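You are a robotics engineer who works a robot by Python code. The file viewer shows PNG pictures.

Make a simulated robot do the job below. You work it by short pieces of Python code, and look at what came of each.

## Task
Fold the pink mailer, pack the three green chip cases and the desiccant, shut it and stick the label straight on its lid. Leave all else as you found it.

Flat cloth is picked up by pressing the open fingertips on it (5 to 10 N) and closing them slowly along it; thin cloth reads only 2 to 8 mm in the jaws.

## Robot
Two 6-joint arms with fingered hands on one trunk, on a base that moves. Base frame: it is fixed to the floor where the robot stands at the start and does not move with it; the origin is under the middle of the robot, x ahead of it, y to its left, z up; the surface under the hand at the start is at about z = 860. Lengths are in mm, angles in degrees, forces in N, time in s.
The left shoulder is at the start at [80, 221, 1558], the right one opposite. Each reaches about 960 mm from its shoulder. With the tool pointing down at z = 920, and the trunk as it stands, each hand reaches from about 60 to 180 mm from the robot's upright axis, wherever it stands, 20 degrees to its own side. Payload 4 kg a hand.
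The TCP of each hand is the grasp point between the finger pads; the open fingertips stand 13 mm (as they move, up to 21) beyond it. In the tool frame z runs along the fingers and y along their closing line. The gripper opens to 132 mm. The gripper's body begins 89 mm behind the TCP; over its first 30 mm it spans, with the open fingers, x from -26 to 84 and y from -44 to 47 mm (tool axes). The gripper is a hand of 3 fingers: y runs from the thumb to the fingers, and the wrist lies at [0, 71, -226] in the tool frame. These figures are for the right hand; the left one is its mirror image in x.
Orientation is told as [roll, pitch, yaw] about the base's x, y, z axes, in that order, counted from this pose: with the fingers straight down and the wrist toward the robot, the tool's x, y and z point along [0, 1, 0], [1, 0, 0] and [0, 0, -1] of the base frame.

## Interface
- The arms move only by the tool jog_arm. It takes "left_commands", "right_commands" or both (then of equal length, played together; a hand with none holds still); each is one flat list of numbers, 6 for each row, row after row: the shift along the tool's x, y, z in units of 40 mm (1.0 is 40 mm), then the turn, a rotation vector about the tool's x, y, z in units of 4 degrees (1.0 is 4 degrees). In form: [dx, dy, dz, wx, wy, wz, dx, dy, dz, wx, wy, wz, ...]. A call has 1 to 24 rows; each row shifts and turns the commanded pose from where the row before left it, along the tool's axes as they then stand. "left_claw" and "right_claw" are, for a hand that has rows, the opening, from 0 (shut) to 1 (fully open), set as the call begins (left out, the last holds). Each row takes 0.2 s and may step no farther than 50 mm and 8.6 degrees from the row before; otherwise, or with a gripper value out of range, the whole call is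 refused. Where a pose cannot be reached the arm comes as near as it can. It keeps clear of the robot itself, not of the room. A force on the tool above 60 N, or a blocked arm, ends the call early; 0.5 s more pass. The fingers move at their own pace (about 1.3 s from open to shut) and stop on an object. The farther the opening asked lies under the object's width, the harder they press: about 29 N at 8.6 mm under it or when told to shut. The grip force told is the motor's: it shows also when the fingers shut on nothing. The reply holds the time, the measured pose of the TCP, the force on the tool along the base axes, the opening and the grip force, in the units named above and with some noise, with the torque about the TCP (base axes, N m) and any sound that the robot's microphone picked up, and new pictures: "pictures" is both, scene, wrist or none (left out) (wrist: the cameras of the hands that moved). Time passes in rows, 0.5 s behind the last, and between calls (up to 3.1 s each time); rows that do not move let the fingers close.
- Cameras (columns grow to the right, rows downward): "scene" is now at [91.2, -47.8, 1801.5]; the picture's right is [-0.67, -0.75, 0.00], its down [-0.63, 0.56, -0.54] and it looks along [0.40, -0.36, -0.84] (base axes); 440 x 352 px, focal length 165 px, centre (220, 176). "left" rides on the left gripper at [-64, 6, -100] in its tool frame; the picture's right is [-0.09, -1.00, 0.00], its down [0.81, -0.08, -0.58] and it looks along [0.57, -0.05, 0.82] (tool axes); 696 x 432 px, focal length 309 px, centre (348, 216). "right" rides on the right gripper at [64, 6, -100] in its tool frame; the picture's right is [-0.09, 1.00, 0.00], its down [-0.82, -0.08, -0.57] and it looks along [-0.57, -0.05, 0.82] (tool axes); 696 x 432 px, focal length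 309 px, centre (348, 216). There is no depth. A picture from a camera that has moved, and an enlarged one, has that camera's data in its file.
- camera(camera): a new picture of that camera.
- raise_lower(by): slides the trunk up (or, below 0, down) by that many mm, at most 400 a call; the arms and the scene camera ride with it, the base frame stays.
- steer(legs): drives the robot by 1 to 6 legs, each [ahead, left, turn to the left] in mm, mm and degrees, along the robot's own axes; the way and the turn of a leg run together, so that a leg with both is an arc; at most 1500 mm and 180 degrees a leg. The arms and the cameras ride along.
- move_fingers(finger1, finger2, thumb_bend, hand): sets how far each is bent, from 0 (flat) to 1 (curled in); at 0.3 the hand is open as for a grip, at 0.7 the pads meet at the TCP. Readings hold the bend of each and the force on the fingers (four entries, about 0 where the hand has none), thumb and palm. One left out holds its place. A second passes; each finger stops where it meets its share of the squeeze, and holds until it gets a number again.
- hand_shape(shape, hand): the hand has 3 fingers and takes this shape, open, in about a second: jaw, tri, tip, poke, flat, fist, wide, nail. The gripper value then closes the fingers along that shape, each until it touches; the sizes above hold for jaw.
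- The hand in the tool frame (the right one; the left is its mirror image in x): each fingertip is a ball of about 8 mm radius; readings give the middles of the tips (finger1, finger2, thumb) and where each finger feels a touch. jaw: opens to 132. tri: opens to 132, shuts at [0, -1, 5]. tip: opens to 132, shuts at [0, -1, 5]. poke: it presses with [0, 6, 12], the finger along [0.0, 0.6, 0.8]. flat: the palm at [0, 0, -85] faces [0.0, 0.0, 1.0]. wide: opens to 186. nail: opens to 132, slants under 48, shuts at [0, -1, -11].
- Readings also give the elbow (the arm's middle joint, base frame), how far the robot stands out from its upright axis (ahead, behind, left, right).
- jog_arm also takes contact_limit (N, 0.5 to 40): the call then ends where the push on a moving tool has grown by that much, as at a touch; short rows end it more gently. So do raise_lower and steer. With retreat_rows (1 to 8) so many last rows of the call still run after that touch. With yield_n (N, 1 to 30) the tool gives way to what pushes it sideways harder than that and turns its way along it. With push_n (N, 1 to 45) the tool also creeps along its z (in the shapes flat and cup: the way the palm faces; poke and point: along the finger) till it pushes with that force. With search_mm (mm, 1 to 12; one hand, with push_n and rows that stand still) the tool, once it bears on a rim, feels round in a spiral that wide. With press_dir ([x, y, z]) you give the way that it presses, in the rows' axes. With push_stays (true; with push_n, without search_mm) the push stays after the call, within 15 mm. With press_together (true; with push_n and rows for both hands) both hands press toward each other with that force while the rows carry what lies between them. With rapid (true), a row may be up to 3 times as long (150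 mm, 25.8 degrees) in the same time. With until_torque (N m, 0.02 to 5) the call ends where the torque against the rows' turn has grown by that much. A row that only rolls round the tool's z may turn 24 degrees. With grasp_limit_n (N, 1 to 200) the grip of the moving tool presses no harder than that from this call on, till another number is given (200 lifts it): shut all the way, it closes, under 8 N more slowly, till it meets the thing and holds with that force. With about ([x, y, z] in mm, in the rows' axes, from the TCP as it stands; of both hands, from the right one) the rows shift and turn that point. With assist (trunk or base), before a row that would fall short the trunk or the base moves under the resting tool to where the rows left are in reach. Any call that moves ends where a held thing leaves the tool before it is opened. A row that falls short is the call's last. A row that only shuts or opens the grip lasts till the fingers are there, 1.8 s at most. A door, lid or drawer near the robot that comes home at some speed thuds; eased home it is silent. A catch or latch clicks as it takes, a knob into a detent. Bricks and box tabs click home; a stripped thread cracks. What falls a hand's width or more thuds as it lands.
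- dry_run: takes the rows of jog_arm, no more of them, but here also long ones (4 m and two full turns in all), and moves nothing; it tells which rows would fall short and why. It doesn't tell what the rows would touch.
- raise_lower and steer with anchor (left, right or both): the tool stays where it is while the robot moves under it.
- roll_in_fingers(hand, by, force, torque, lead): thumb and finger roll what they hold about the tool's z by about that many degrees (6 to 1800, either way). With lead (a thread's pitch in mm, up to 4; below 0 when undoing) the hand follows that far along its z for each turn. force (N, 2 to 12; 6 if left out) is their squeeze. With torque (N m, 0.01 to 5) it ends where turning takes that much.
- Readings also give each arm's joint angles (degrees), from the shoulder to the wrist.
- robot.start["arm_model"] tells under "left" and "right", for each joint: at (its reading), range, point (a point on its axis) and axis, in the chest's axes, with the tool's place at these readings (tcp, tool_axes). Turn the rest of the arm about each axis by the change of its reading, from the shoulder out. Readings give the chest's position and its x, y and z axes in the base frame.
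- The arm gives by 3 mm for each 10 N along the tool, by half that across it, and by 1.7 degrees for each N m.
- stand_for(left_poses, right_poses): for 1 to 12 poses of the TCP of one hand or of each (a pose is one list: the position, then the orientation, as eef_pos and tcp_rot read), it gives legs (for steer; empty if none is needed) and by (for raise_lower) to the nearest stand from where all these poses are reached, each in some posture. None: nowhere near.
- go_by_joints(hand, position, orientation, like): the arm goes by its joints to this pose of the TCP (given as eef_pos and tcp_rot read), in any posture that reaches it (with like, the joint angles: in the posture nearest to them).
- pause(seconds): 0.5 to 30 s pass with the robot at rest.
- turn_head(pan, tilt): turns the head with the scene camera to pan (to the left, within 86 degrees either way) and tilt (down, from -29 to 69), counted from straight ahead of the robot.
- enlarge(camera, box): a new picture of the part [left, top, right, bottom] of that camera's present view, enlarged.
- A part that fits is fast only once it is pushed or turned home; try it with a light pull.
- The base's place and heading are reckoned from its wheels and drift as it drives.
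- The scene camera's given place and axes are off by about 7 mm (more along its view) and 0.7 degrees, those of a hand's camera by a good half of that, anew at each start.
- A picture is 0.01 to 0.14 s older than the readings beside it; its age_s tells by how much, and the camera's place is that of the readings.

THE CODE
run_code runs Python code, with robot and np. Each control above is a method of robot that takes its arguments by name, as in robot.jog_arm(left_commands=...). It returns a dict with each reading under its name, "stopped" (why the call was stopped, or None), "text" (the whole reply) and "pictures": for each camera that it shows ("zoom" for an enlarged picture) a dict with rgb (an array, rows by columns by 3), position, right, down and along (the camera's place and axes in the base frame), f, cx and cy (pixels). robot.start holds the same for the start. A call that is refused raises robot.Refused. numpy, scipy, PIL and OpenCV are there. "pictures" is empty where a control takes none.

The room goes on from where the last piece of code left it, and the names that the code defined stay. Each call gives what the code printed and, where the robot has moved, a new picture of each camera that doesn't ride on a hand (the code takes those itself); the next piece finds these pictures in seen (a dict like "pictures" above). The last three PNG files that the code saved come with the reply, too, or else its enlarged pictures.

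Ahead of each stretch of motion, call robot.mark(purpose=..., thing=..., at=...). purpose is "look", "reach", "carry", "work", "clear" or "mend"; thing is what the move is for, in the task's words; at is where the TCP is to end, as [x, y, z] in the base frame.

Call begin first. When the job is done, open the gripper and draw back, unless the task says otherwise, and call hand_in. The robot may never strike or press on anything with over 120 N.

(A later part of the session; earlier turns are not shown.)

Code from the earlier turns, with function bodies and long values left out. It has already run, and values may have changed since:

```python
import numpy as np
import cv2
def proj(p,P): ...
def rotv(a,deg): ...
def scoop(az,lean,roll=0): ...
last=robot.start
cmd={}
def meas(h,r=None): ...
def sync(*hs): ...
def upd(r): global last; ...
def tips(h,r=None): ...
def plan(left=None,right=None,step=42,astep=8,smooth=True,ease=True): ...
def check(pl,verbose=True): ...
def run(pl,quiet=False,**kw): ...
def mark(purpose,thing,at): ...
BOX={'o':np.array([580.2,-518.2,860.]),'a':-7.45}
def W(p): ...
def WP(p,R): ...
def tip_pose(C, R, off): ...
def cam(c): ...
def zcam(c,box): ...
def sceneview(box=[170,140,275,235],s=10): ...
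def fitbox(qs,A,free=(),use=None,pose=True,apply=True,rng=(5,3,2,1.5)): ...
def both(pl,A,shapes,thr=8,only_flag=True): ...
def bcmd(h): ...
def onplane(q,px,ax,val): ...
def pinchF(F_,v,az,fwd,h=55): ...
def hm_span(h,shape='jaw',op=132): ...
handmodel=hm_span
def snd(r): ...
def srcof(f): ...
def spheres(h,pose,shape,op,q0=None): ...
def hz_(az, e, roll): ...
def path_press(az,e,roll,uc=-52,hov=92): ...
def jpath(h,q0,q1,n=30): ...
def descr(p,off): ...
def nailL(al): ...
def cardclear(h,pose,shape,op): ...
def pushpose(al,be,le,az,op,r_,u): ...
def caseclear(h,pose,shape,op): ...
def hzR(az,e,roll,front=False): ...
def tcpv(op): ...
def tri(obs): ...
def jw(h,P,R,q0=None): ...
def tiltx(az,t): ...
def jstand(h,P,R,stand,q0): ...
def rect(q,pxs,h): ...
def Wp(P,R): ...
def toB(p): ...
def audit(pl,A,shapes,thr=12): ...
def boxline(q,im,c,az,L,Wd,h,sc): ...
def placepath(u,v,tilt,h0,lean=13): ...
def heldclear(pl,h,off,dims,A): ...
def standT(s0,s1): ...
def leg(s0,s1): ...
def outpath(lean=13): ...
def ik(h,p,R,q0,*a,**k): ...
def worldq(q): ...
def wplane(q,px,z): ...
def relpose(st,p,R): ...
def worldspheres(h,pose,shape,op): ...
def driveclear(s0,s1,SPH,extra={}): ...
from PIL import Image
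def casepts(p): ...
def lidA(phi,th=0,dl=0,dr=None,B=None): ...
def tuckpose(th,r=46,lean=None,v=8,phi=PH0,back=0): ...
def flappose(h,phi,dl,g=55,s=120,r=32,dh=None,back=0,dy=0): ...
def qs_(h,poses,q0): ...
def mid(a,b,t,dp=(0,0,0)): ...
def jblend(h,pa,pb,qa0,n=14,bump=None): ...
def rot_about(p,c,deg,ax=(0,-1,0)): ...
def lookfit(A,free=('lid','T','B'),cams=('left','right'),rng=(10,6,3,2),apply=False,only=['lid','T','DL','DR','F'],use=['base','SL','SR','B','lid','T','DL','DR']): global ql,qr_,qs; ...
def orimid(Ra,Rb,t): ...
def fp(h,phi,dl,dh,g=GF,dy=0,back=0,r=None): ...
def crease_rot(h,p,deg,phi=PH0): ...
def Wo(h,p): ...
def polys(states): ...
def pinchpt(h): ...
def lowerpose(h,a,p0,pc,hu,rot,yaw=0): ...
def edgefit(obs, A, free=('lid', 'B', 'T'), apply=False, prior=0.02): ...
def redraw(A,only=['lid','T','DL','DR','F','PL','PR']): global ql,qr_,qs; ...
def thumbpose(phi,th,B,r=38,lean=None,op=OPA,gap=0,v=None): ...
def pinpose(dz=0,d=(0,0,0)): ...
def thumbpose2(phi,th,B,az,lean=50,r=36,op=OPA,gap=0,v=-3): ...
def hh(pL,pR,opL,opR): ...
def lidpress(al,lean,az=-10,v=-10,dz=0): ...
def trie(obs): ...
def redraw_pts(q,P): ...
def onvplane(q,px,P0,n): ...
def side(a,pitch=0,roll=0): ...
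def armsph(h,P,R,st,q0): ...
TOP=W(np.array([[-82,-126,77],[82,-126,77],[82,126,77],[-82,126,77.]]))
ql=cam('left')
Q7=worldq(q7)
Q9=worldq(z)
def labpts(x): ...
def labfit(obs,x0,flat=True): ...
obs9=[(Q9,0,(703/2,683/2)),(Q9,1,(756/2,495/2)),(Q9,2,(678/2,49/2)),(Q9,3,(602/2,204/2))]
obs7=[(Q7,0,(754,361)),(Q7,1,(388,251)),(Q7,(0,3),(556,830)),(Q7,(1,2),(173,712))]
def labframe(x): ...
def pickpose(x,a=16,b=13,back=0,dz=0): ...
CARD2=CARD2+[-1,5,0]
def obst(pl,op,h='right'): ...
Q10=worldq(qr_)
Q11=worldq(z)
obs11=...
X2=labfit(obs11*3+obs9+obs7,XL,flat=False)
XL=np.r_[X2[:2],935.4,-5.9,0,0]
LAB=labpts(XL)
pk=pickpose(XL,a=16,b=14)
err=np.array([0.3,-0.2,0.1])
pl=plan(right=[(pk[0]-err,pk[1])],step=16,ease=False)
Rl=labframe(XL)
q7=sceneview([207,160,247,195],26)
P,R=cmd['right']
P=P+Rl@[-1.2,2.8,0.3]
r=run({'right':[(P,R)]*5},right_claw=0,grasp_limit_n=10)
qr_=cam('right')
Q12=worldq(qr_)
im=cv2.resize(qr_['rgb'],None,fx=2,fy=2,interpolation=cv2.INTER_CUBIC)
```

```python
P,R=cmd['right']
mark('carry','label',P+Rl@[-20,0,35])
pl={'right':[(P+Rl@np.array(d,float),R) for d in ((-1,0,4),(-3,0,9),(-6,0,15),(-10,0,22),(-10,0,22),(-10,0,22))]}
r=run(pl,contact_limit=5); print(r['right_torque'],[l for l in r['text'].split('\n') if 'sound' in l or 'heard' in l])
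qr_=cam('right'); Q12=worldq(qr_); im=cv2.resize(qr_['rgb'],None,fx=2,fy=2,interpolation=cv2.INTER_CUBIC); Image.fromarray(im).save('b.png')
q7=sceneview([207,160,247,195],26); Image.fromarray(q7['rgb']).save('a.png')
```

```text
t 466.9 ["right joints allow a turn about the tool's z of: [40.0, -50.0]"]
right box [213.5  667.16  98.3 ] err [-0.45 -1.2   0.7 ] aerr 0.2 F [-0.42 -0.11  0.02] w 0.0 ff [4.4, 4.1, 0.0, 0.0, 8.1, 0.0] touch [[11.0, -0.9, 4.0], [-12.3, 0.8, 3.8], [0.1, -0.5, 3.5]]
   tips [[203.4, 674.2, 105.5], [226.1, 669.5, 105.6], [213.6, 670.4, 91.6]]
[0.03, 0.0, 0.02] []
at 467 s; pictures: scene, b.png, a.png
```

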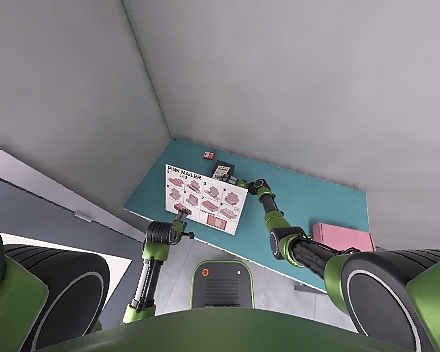

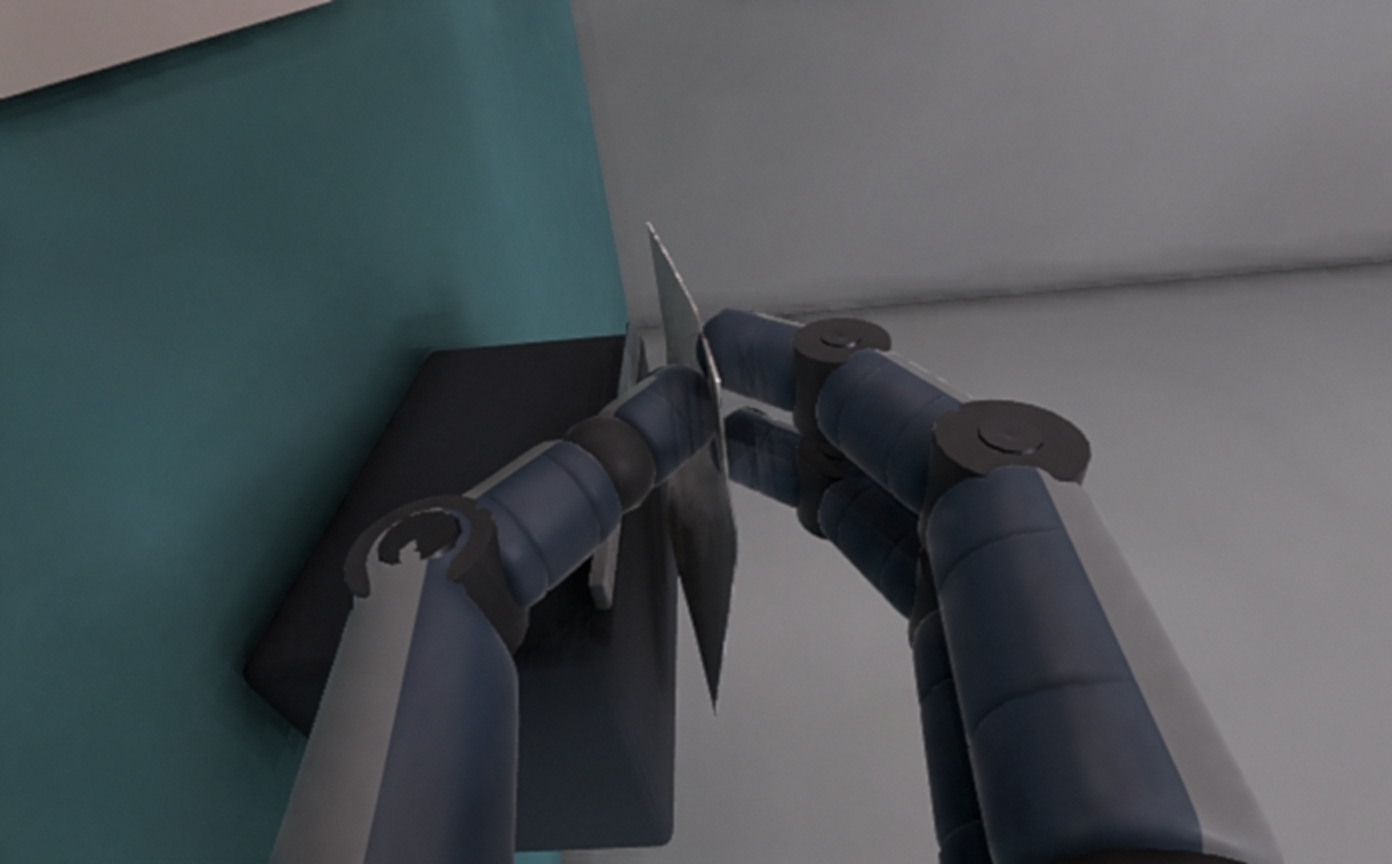

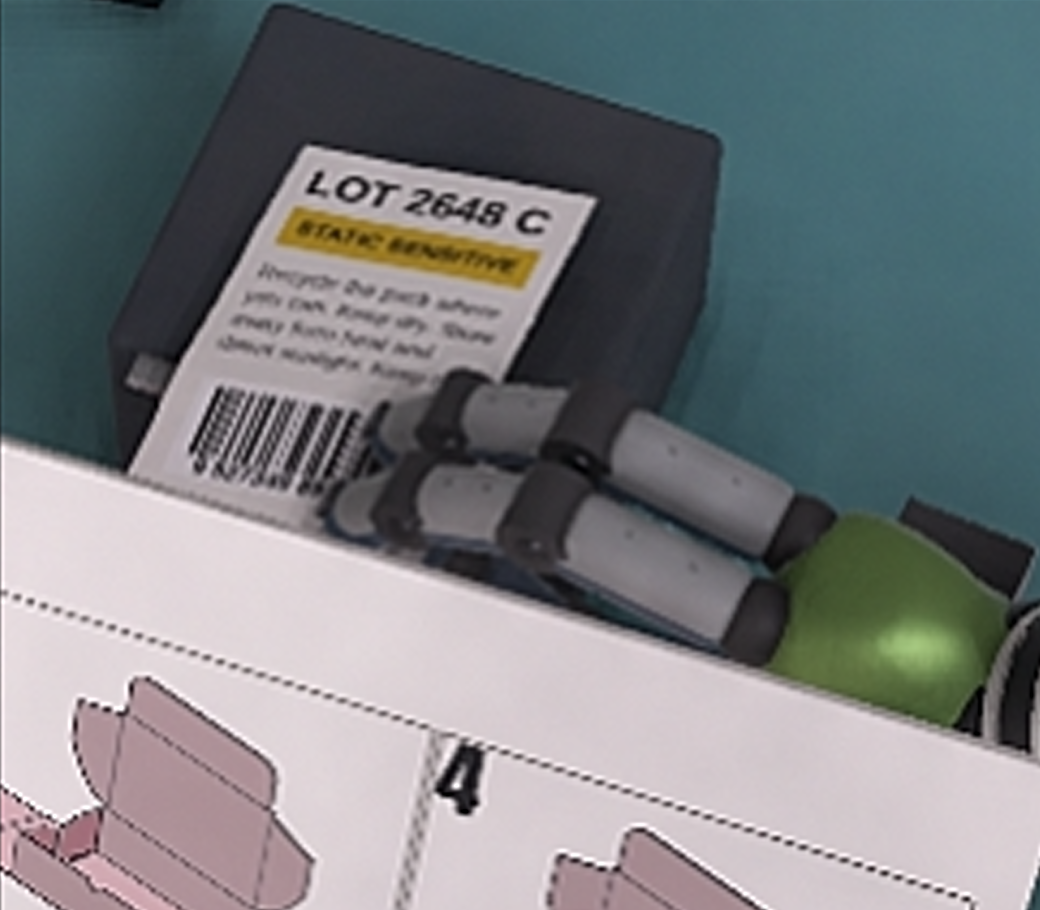

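```python
P,R=cmd['right']
pl=plan(right=[(P+[-8,-8,38],R),(P+[-25,-70,68],R),(np.array([650,-170,1040.]),R)],step=30)
check(pl); obst(pl,0)
r=run(pl)
qr_=cam('right'); Q12=worldq(qr_); im=cv2.resize(qr_['rgb'],None,fx=2,fy=2,interpolation=cv2.INTER_CUBIC); Image.fromarray(im).save('b.png')
q7=sceneview([215,155,290,215],15); Image.fromarray(q7['rgb']).save('a.png'); Q13=worldq(q7)
```

```text
right 11 margins [53, 54, 50, 46, 42, 38, 35, 31, 27, 24, 23] end q [ 31.96  -1.38   0.    85.5   49.46 -91.39 -98.76]
[710.  64. 973.] ['wedge-cam 19', 'wside-cam 19', 'dfront-th 24', 'dside-th 24'] low 920
[ 703.   54. 1000.] ['wedge-cam 27', 'wside-cam 27', 'dfront-th 38', 'dside-th 38'] low 947
[ 696.   31. 1015.] [] low 962
[ 690.    4. 1024.] ['card-cam 39'] low 971
[ 683.  -24. 1029.] ['card-cam 39'] low 976
[ 676.  -51. 1032.] [] low 979
[ 670.  -79. 1036.] [] low 983
[ 663. -108. 1038.] [] low 985
[ 657. -136. 1039.] [] low 986
[ 652. -159. 1040.] [] low 987
[ 650. -170. 1040.] [] low 987
t 470.3 ["right joints allow a turn about the tool's z of: [40.0, -70.0]"]
right box [139.38 436.33 179.6 ] err [-1.01 -0.15 -0.4 ] aerr 0.1 F [-0.44  1.22 -0.1 ] w 0.0 ff [4.4, 4.1, 0.0, 0.0, 7.8, 0.0] touch [[11.0, -0.4, 3.9], [-11.8, 0.7, 4.2], [0.4, -0.1, 3.6]]
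   tips [[129.2, 443.4, 186.8], [151.9, 438.6, 186.9], [139.5, 439.6, 172.9]]
at 470 s; pictures: scene, b.png, a.png
```

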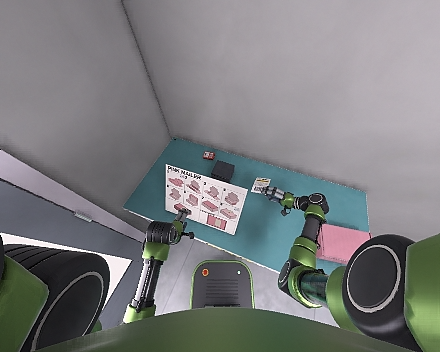

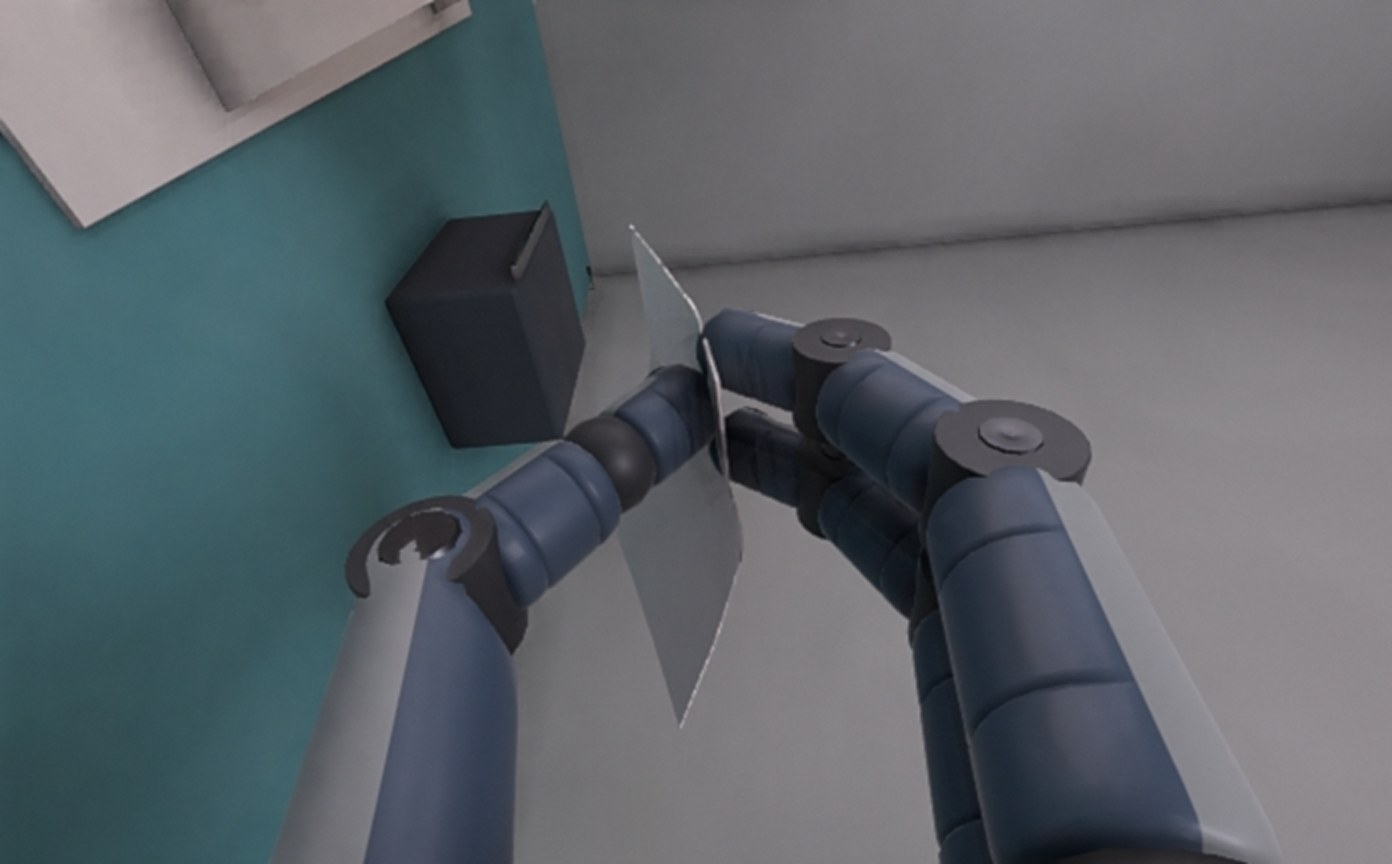

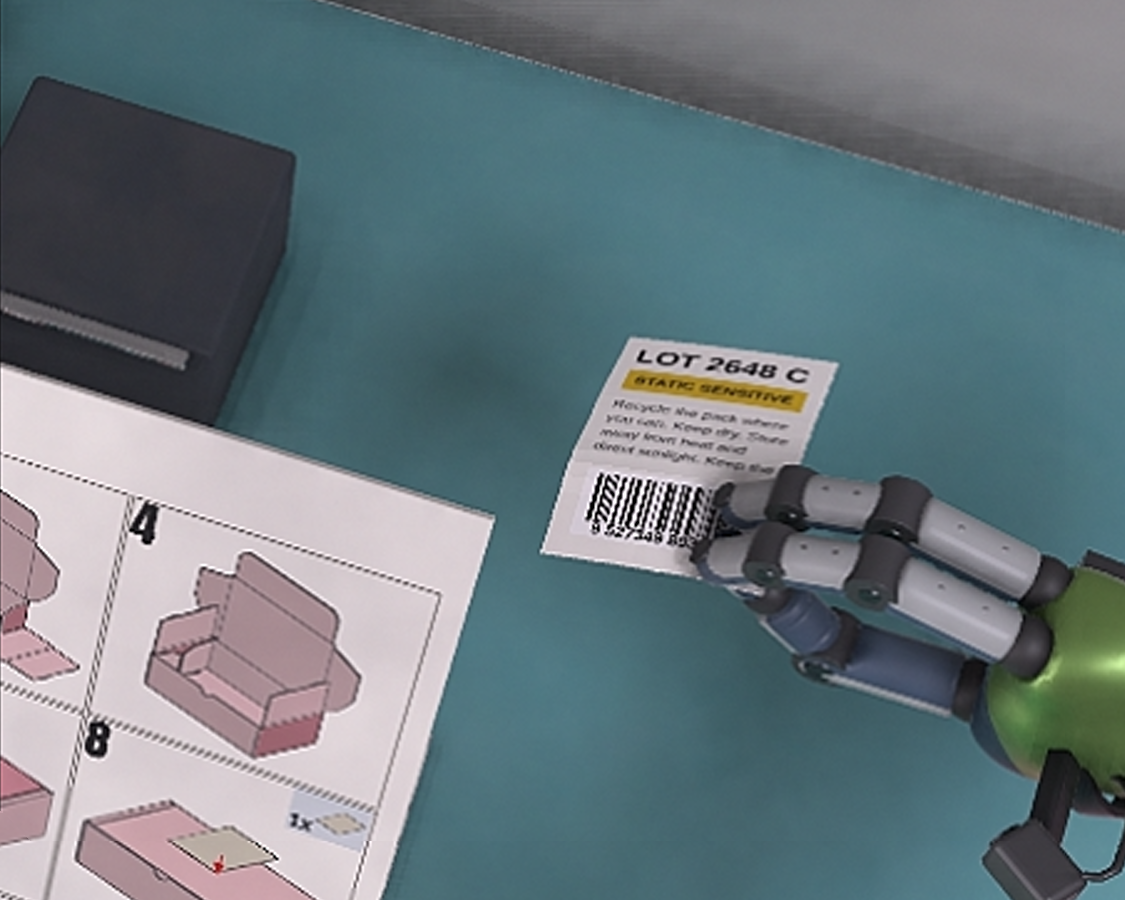

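```python
Pm,Rm=meas('right')
def intool(X): return (Rm.T@(X-Pm)).round(1)
for nm_,a,b in (('FL',(632/2,226/2),(540,552)),('BR',(681/2,727/2),(839,362))):
    X,e=trie([(Q12,a),(Q13,b)]); print(nm_,X,e,intool(X), (X-Pm).round(1))
z=zcam('right',[280,100,420,380]); Image.fromarray(cv2.resize(z['rgb'],None,fx=2,fy=2,interpolation=cv2.INTER_CUBIC)).save('a.png')
z=zcam('right',[320,140,390,260]); Image.fromarray(cv2.resize(z['rgb'],None,fx=2,fy=2,interpolation=cv2.INTER_CUBIC)).save('b.png')
q8=sceneview([247,174,277,199],36); Image.fromarray(q8['rgb']).save('c.png')
```

```text
FL [ 639.5 -107.5 1021.3] [0.1, 0.1] [ 20.7 -18.4  59.9] [ -9.5  62.7 -18.3]
BR [ 740.6 -197.4 1022.8] [1.3, 1.3] [-95.1 -16.6 -10.1] [ 91.6 -27.2 -16.8]
at 470 s; pictures: a.png, b.png, c.png
```

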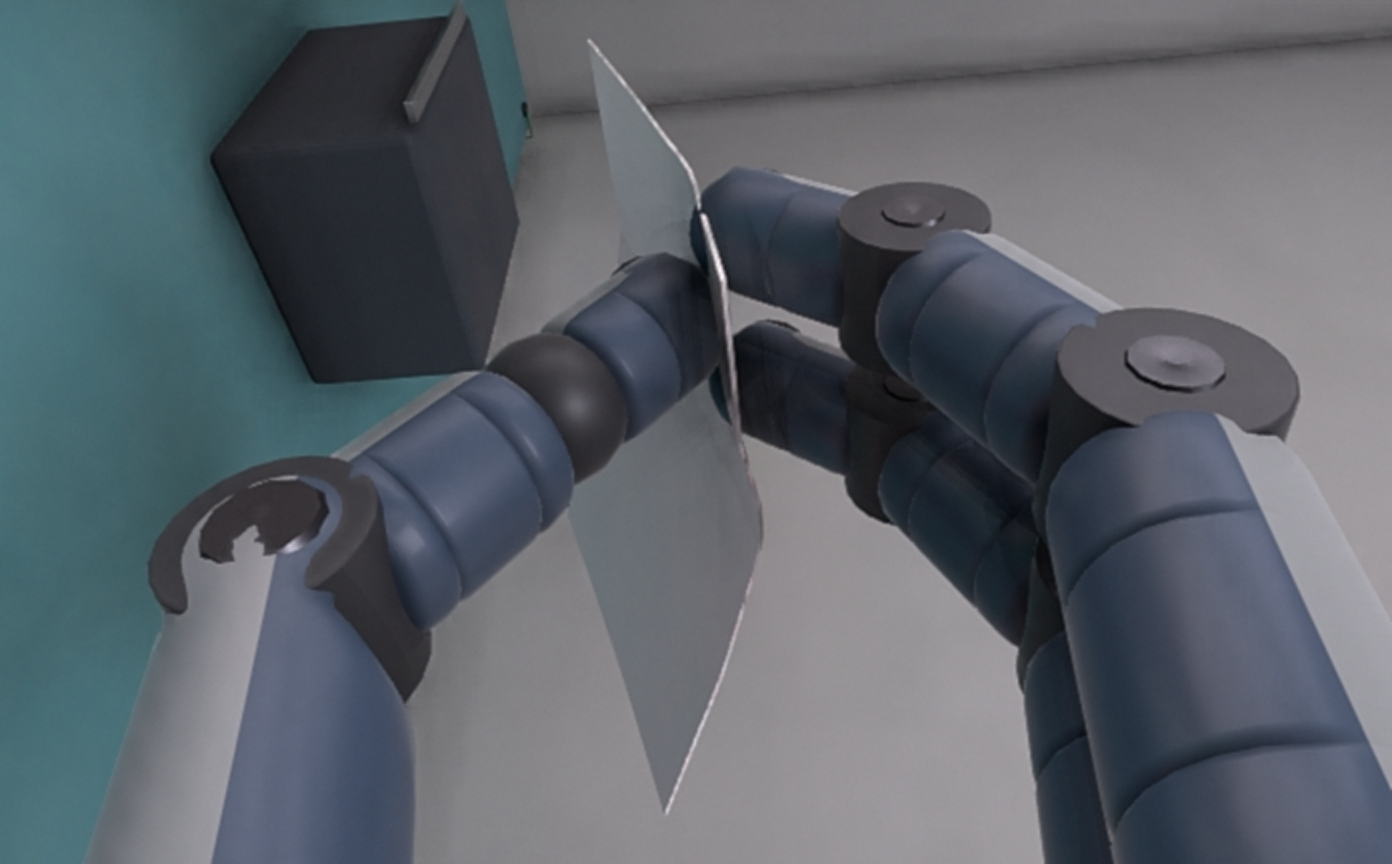

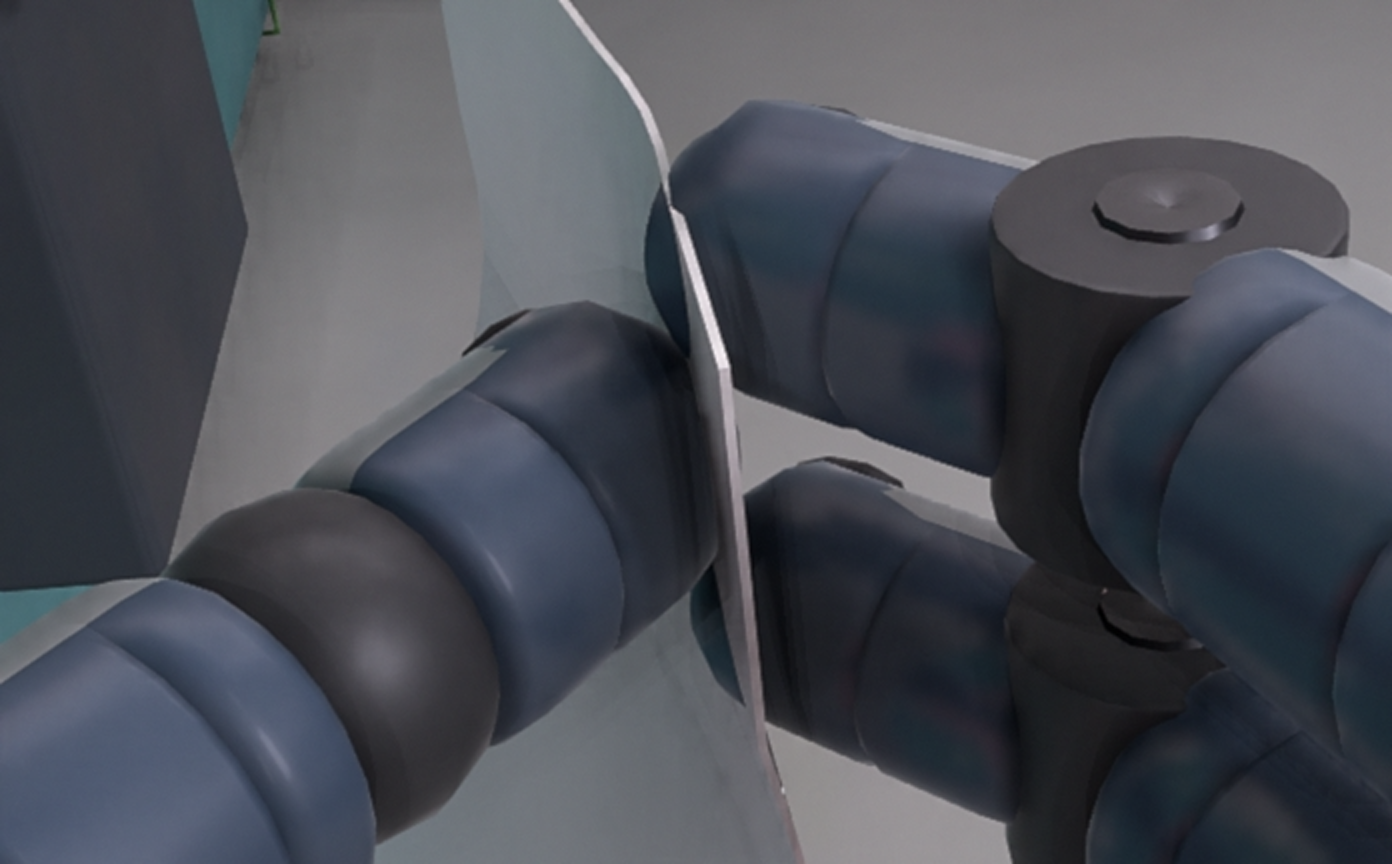

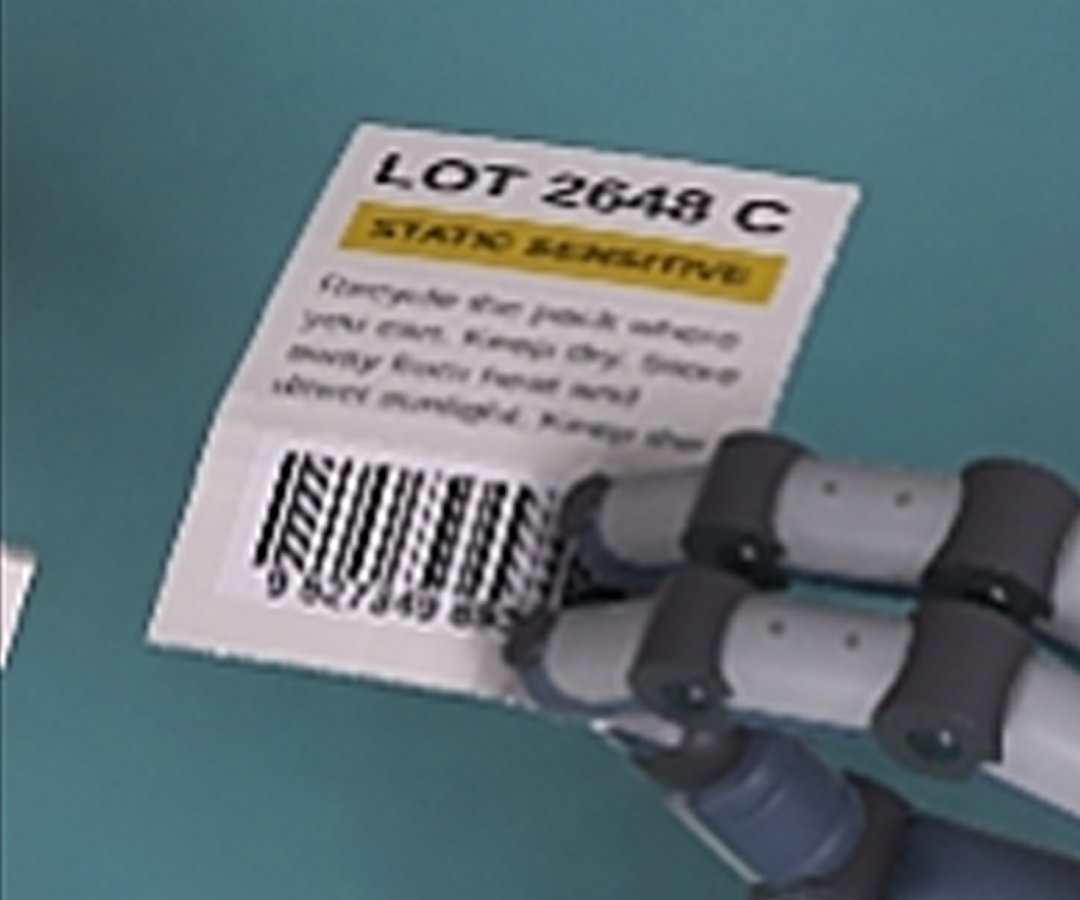

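```python
sync()
sB=tuple(last['robot x, y, heading']); s5m=(30,-350,5); s7=(22,-560,2.5)
n_,C_,r_=worldspheres('right',cmd['right'],'jaw',0); Pm,Rm=cmd['right']
lp=Pm+np.array([[21,-18,60],[-95,-17,-10],[-85,-42,60]])@Rm.T
SPH={'left':worldspheres('left',cmd['left'],'jaw',48),'right':(list(n_)+['label']*3,np.r_[C_,lp],np.r_[r_,0,0,0])}
print(driveclear(sB,s5m,SPH,dict(card2=CARD2,box=TOP)))
fw,bw=standT(sB,s5m); Rz=rotv([0,0,1],s5m[2]-sB[2])
SPH2={h:(v[0],(v[1]-[sB[0],sB[1],0])@Rz.T+[s5m[0],s5m[1],0],v[2]) for h,v in SPH.items()}
print(driveclear(s5m,s7,SPH2,dict(card2=CARD2,box=TOP)))
legs=[leg(sB,s5m),leg(s5m,s7)]; print(legs)
mark('carry','label',W([-41,-49,100]))
r=upd(robot.steer(legs=legs)); print(r['stopped'], r['robot x, y, heading'],r['right_finger forces']); sync()
print(cmd['left'][0],cmd['right'][0])
q=sceneview([185,150,305,235],10); Image.fromarray(q['rgb']).save('a.png')
qr_=cam('right'); Image.fromarray(qr_['rgb']).save('b.png')
```

```text
{('left', 'card'): (74, 'f1tip', np.float64(0.0)), ('left', 'card2'): (93, 'f1tip', np.float64(0.0)), ('left', 'box'): (340, 'f1tip', np.float64(1.0)), ('right', 'card'): (112, 'label', np.float64(0.0)), ('right', 'card2'): (95, 'label', np.float64(0.0)), ('right', 'box'): (50, 'th', np.float64(1.0))}
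{('left', 'card'): (126, 'f2tip', np.float64(0.0)), ('left', 'card2'): (139, 'f2tip', np.float64(0.0)), ('left', 'box'): (147, 'f1tip', np.float64(1.0)), ('right', 'card'): (378, 'label', np.float64(0.0)), ('right', 'card2'): (375, 'label', np.float64(0.0)), ('right', 'box'): (50, 'th', np.float64(0.82))}
[[-141.7, -241.1, -9.7], [-21.7, -209.0, -2.5]]
None [22.2, -569.8, 1.9] [4.5, 4.2, 0.1, 0.0, 8.1, 0.0]
[ 366.4 -384.8 1019. ] [ 513.9 -763.  1037.9]
at 474 s; pictures: scene, a.png, b.png
```

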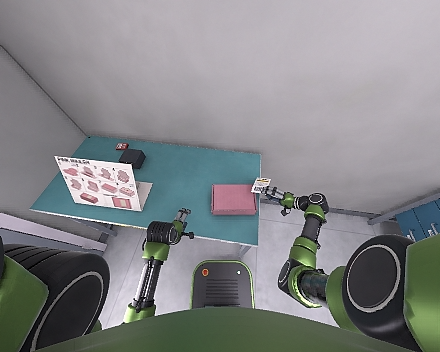

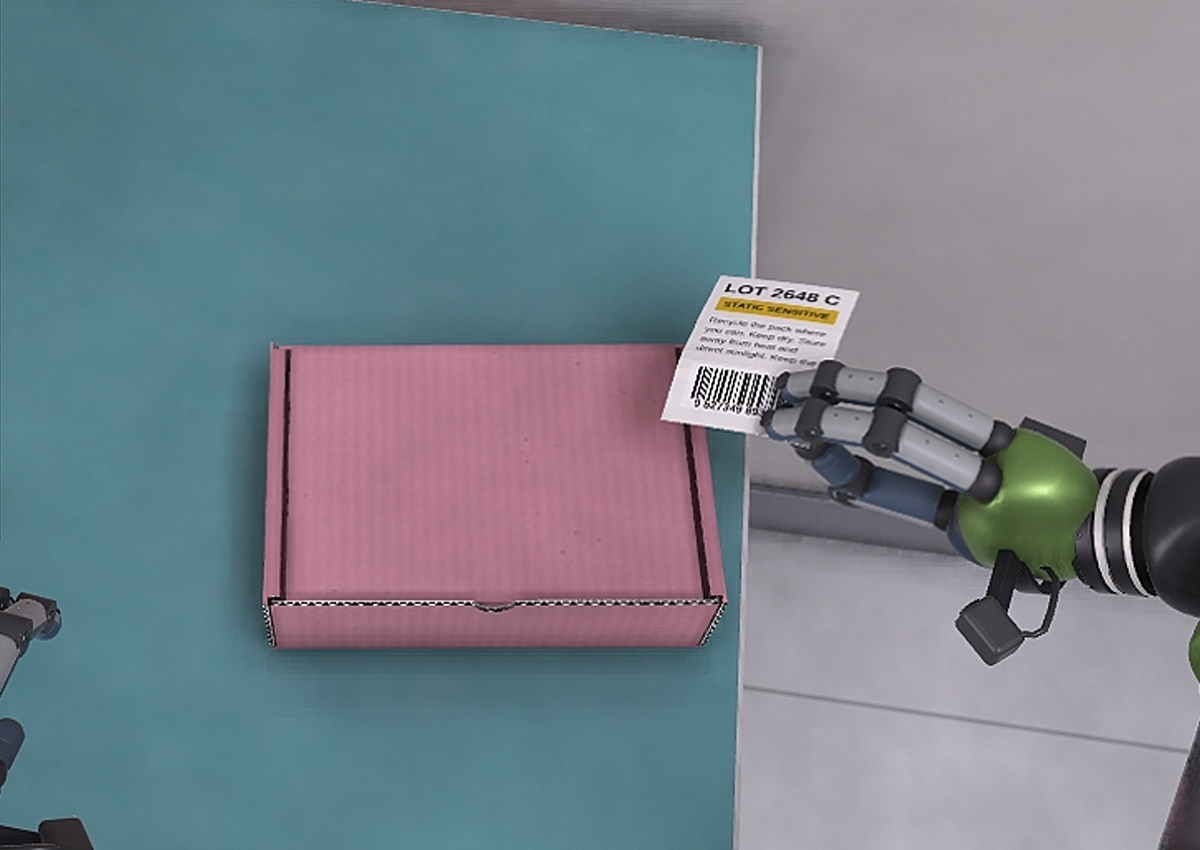

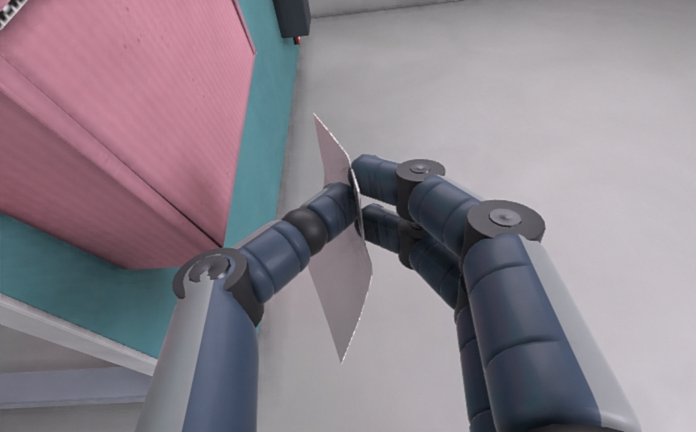

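```python
SH=lidA(-0.8,89,88,B=90)
qs=sceneview([205,178,267,220],20); im=qs['rgb'].copy(); Image.fromarray(im).save('a.png')
SH2=fitbox([qs],SH,free=(),use=['base','SL','SR','B','F','PL','PR'],apply=False,rng=(10,6,3,2,1.5))
```

```text
fit n [329] rms 1.24 pose [-3.31 -2.61 -0.13] {}
at 474 s; pictures: a.png
```

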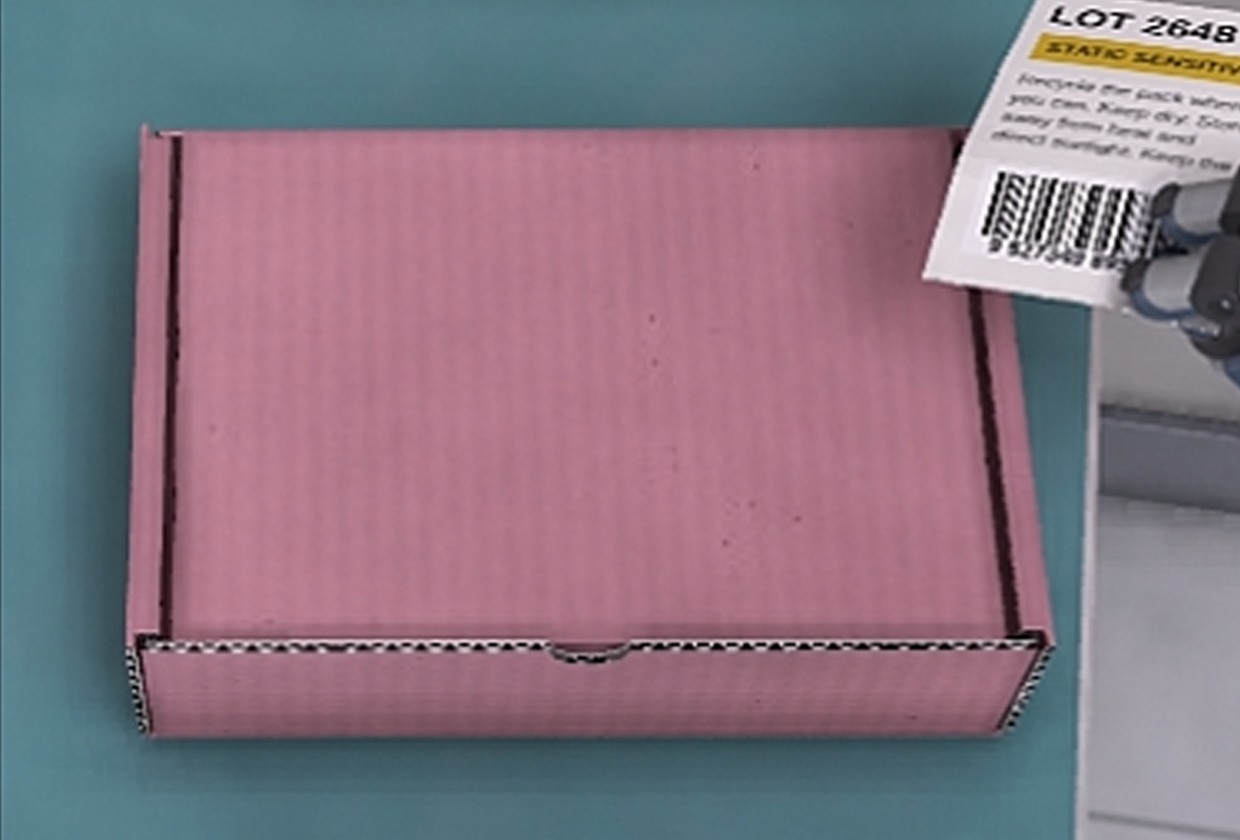

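```python
pts={'gapL back':(177,140),'gapL front':(165,630),'gapR front':(1012,628),'gapR mid':(977,300),'gapR back':(957,150),'F top L':(150,646),'F top R':(1035,645),'back L':(200,131),'back R':(940,128),'notch':(590,647)}
for k,p in pts.items(): print(k,onplane(qs,p,2,74.8).round(1))
```

```text
gapL back [ 72.7 110.5  74.8]
gapL front [-78.5 111.5  74.8]
gapR front [ -79.7 -117.6   74.8]
gapR mid [  18.4 -119.2   74.8]
gapR back [  67.2 -118.9   74.8]
F top L [-83.  115.5  74.8]
F top R [ -84.6 -123.2   74.8]
back L [ 75.7 103.7  74.8]
back R [  74.6 -114.7   74.8]
notch [-84.2  -3.3  74.8]
at 474 s; pictures: none, as the robot has not moved
```

```python
BOX['o']=W([-4.5,-3.8,0]); BOX['a']-=0.38
LIDW=74.5
def holdpose(u,v,h,p,az=85.5):
    R=rotv([1,0,0],-p)@side(az); return tip_pose([u,v,LIDW+h],R,[0,0,4])
def thumbat(u,v,h,az=-40,lean=45,op=48):
    return tip_pose([u,v,LIDW+8.8+h],scoop(az,lean),[0,-op/2-8.5,4])
for h_,p_ in ((72,10),(50,10),(40,16),(30,23),(23,28),(21,30)):
    p=holdpose(-41,-40,h_,p_); nm,C,rad=handmodel('right','jaw',0); C=p[0]+C@p[1].T; on=(abs(C[:,1])<135)
    print(h_,p_,'thumb gap',round((C[on,2]-rad[on]).min()-LIDW-1,1),hh(thumbat(38,0,0),p,48,0),hh(thumbat(-38,5,0),p,48,0))
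hv=holdpose(-41,-40,74,10); lh=thumbat(30,62,32)
pl=plan(right=[WP(*hv)],left=[WP(*mid(bcmd('left'),lh,.5,(0,0,12))),WP(*lh)],step=30)
check(pl); both(pl,SH,{'left':('jaw',48),'right':('jaw',0)},thr=15)
mark('carry','label',WP(*holdpose(-41,-40,22,28))[0])
r=run(pl)
TGT=np.array([[57.15,-58.6,LIDW],[57.15,17.6,LIDW],[-57.15,17.6,LIDW],[-57.15,-58.6,LIDW]])
def lablook(box=[205,175,275,222],s=18):
    global ql,qr_,qs
    ql=cam('left'); qr_=cam('right'); qs=sceneview(box,s)
    for q_,sc,f in ((ql,2,'a.png'),(qr_,2,'b.png'),(qs,1,'c.png')):
        im=cv2.resize(q_['rgb'],None,fx=sc,fy=sc,interpolation=cv2.INTER_CUBIC); uv,d=proj(q_,TGT)
        if (d>10).all(): cv2.polylines(im,[np.round((uv*sc-.5)*16).astype(np.int32)],True,(0,255,255),1,cv2.LINE_AA,4)
        Image.fromarray(im).save(f)
lablook()
```

```text
72 10 thumb gap 25.9 ('cam', 'f1', 7, 27, 22) ('f1', 'f2tip', 0, 24, 22)
50 10 thumb gap 3.9 ('cam', 'f1', 20, 27, 25) ('f1', 'f2tip', 2, 24, 25)
40 16 thumb gap -0.8 ('cam', 'f1', 24, 27, 26) ('f1', 'f2', 5, 24, 26)
30 23 thumb gap -4.3 ('cam', 'f2', 26, 27, 27) ('f1tip', 'f2', 6, 24, 27)
23 28 thumb gap -6.4 ('cam', 'f2', 25, 27, 28) ('f1', 'f2', 6, 24, 28)
21 30 thumb gap -6.4 ('cam', 'f2', 24, 27, 28) ('f1tip', 'f2', 6, 24, 28)
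left 11 margins [17, 19, 21, 19, 18, 17, 17, 17, 18, 19, 20] end q [-23.34   5.68   0.    93.89   1.62 -94.85 -16.32]
right 11 margins [23, 23, 23, 23, 23, 22, 22, 22, 22, 22, 22] end q [  14.92    0.22    0.     84.91   39.23  -92.52 -101.69]
t 476.9 ["left joints allow a turn about the tool's z of: [150.0, -190.0]", "right joints allow a turn about the tool's z of: [40.0, -60.0]"]
left box [ 46.44  52.21 141.  ] err [ 1.    3.16 -0.11] aerr 0.2 F [ 0.02  0.4  -0.3 ] w 48.1 ff [0.0, 0.0, 0.0, 0.0, 0.0, 0.1] touch None
   tips [[58.7, 26.1, 160.7], [74.2, 44.1, 159.7], [29.9, 65.4, 114.5]]
right box [-42.09 -43.07 149.5 ] err [-0.78  0.85  0.31] aerr 0.2 F [-0.12 -0.6  -0.5 ] w 0.0 ff [4.4, 4.0, 0.1, 0.0, 8.3, 0.0] touch [[11.1, 0.8, 3.8], [-11.9, 1.0, 4.5], [0.1, 0.2, 3.6]]
   tips [[-53.2, -36.4, 155.6], [-30.0, -37.7, 156.0], [-42.4, -41.2, 142.6]]
at 477 s; pictures: scene, a.png, b.png, c.png
```

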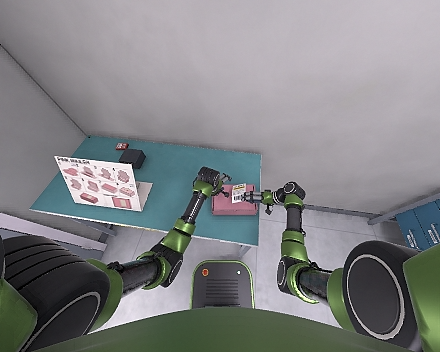

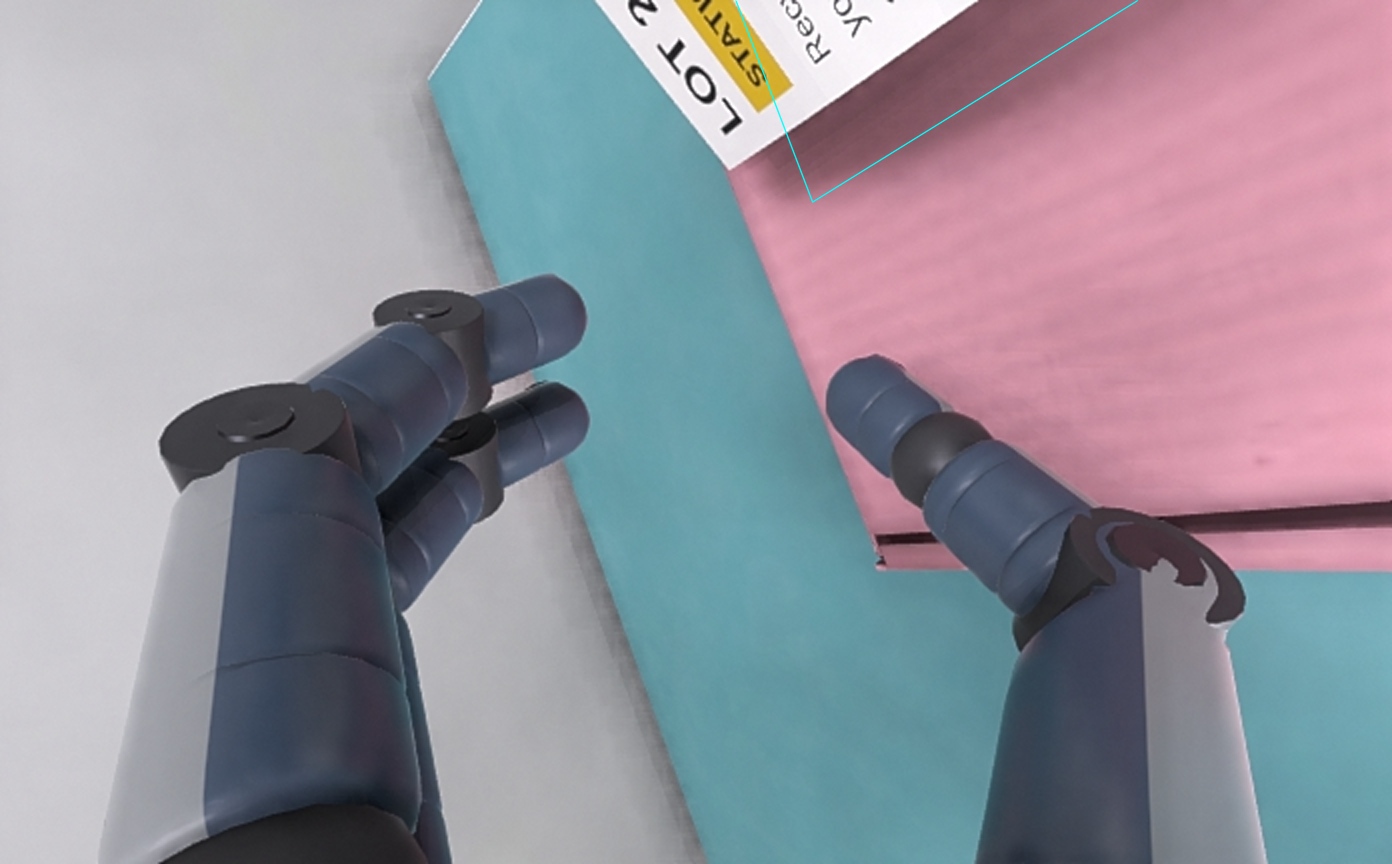

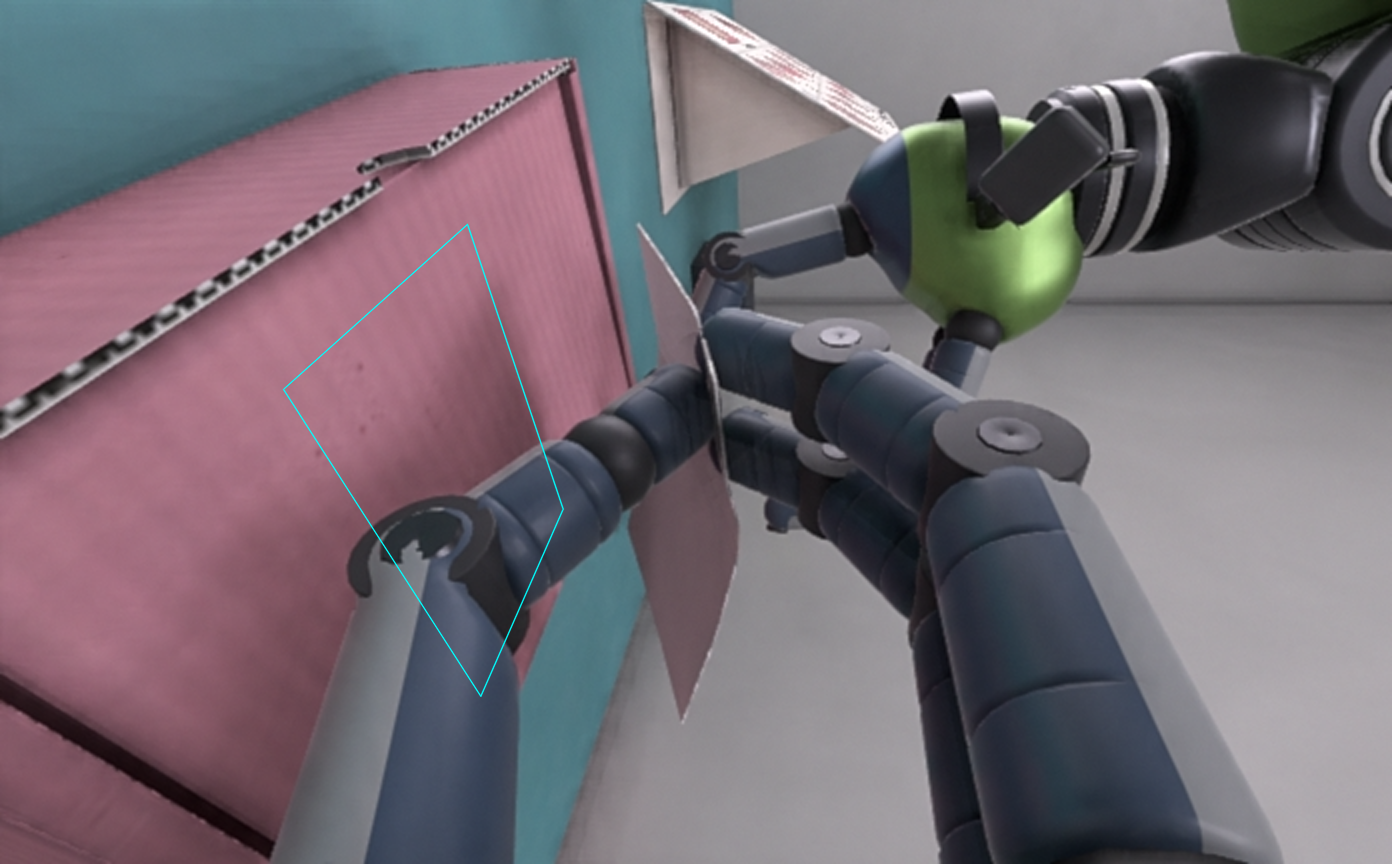

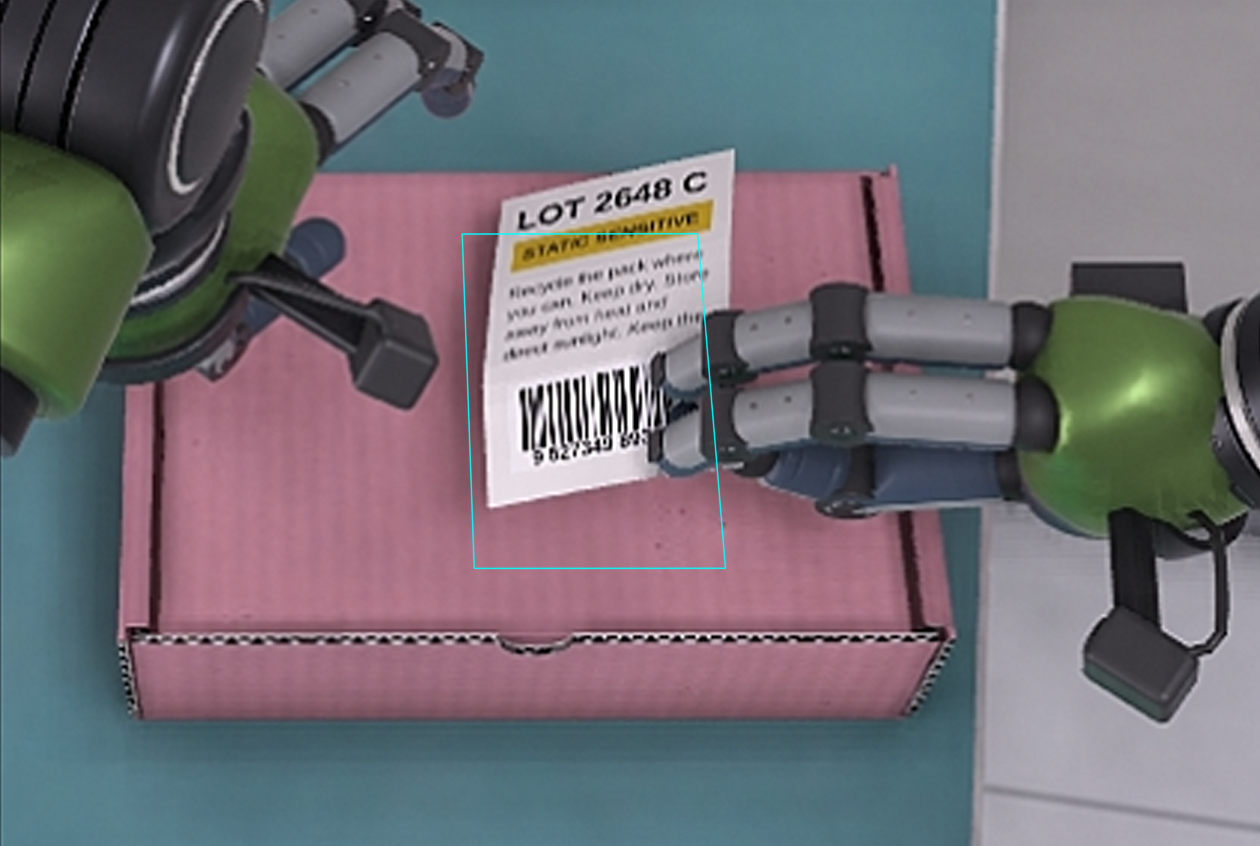

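```python
print('BL',trie([(ql,(730/2,170/2)),(qs,(502,199))]),trie([(ql,(730/2,170/2)),(qr_,(629/2,520/2))]))
print('FL',trie([(qr_,(638/2,223/2)),(qs,(489,507))]))
print('BR',trie([(qr_,(682/2,722/2)),(qs,(735,148))]))
print('kink R',onplane(qr_,(738/2,545/2),1,-58).round(1))
for p_,h_ in ((25,34),(30,29.5),(33,27),(36,24.5),(40,22)):
    p=holdpose(-41,-36,h_,p_); nm,C,rad=handmodel('right','jaw',0); C=p[0]+C@p[1].T; on=(abs(C[:,1])<135)
    g0=(C[on,2]-rad[on]).min()-LIDW-1
    nm,C,rad=handmodel('right','jaw',12); C=p[0]+C@p[1].T; on=(abs(C[:,1])<135)
    print(h_,p_,'gap',round(g0,1),round((C[on,2]-rad[on]).min()-LIDW-1,1),hh(thumbat(28,9,0),p,48,0),hh(thumbat(10,9,0),p,48,0),hh(thumbat(10,9,0,az=-20),p,48,0),hh(thumbat(10,9,0,az=0),p,48,0))
```

```text
BL (array([ 54.7,   6.8, 103.4]), [0.3, 0.3]) (array([ 51.8,   8.5, 105.4]), [1.2, 1.2])
FL (array([-57.2,  15.8, 123.3]), [0.2, 0.2])
BR (array([ 52.8, -61.6, 137.6]), [1.0, 1.0])
kink R [-21.4 -58.  156. ]
34 25 gap 1.6 0.5 ('cam', 'f1', 24, 26, 27) ('cam', 'f1', 25, 25, 27) ('cam', 'f1', 3, 25, 27) ('cam', 'f2', -4, 25, 27)
29.5 30 gap 2.1 1.0 ('cam', 'f1', 22, 26, 26) ('cam', 'f1', 23, 25, 26) ('cam', 'f1', 3, 25, 26) ('cam', 'f2', -2, 25, 26)
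27 33 gap 2.6 1.6 ('cam', 'f1', 20, 26, 26) ('cam', 'f1', 22, 25, 26) ('cam', 'f1', 3, 25, 26) ('cam', 'f2', -3, 25, 26)
24.5 36 gap 3.1 1.5 ('cam', 'f1', 19, 26, 26) ('cam', 'f1', 20, 25, 26) ('cam', 'f1', 3, 25, 26) ('cam', 'f2', -4, 25, 26)
22 40 gap 4.0 1.2 ('cam', 'f1', 17, 26, 26) ('cam', 'f1', 19, 25, 26) ('cam', 'f1', 3, 25, 26) ('cam', 'f2', -5, 25, 26)
at 477 s; pictures: none, as the robot has not moved
```

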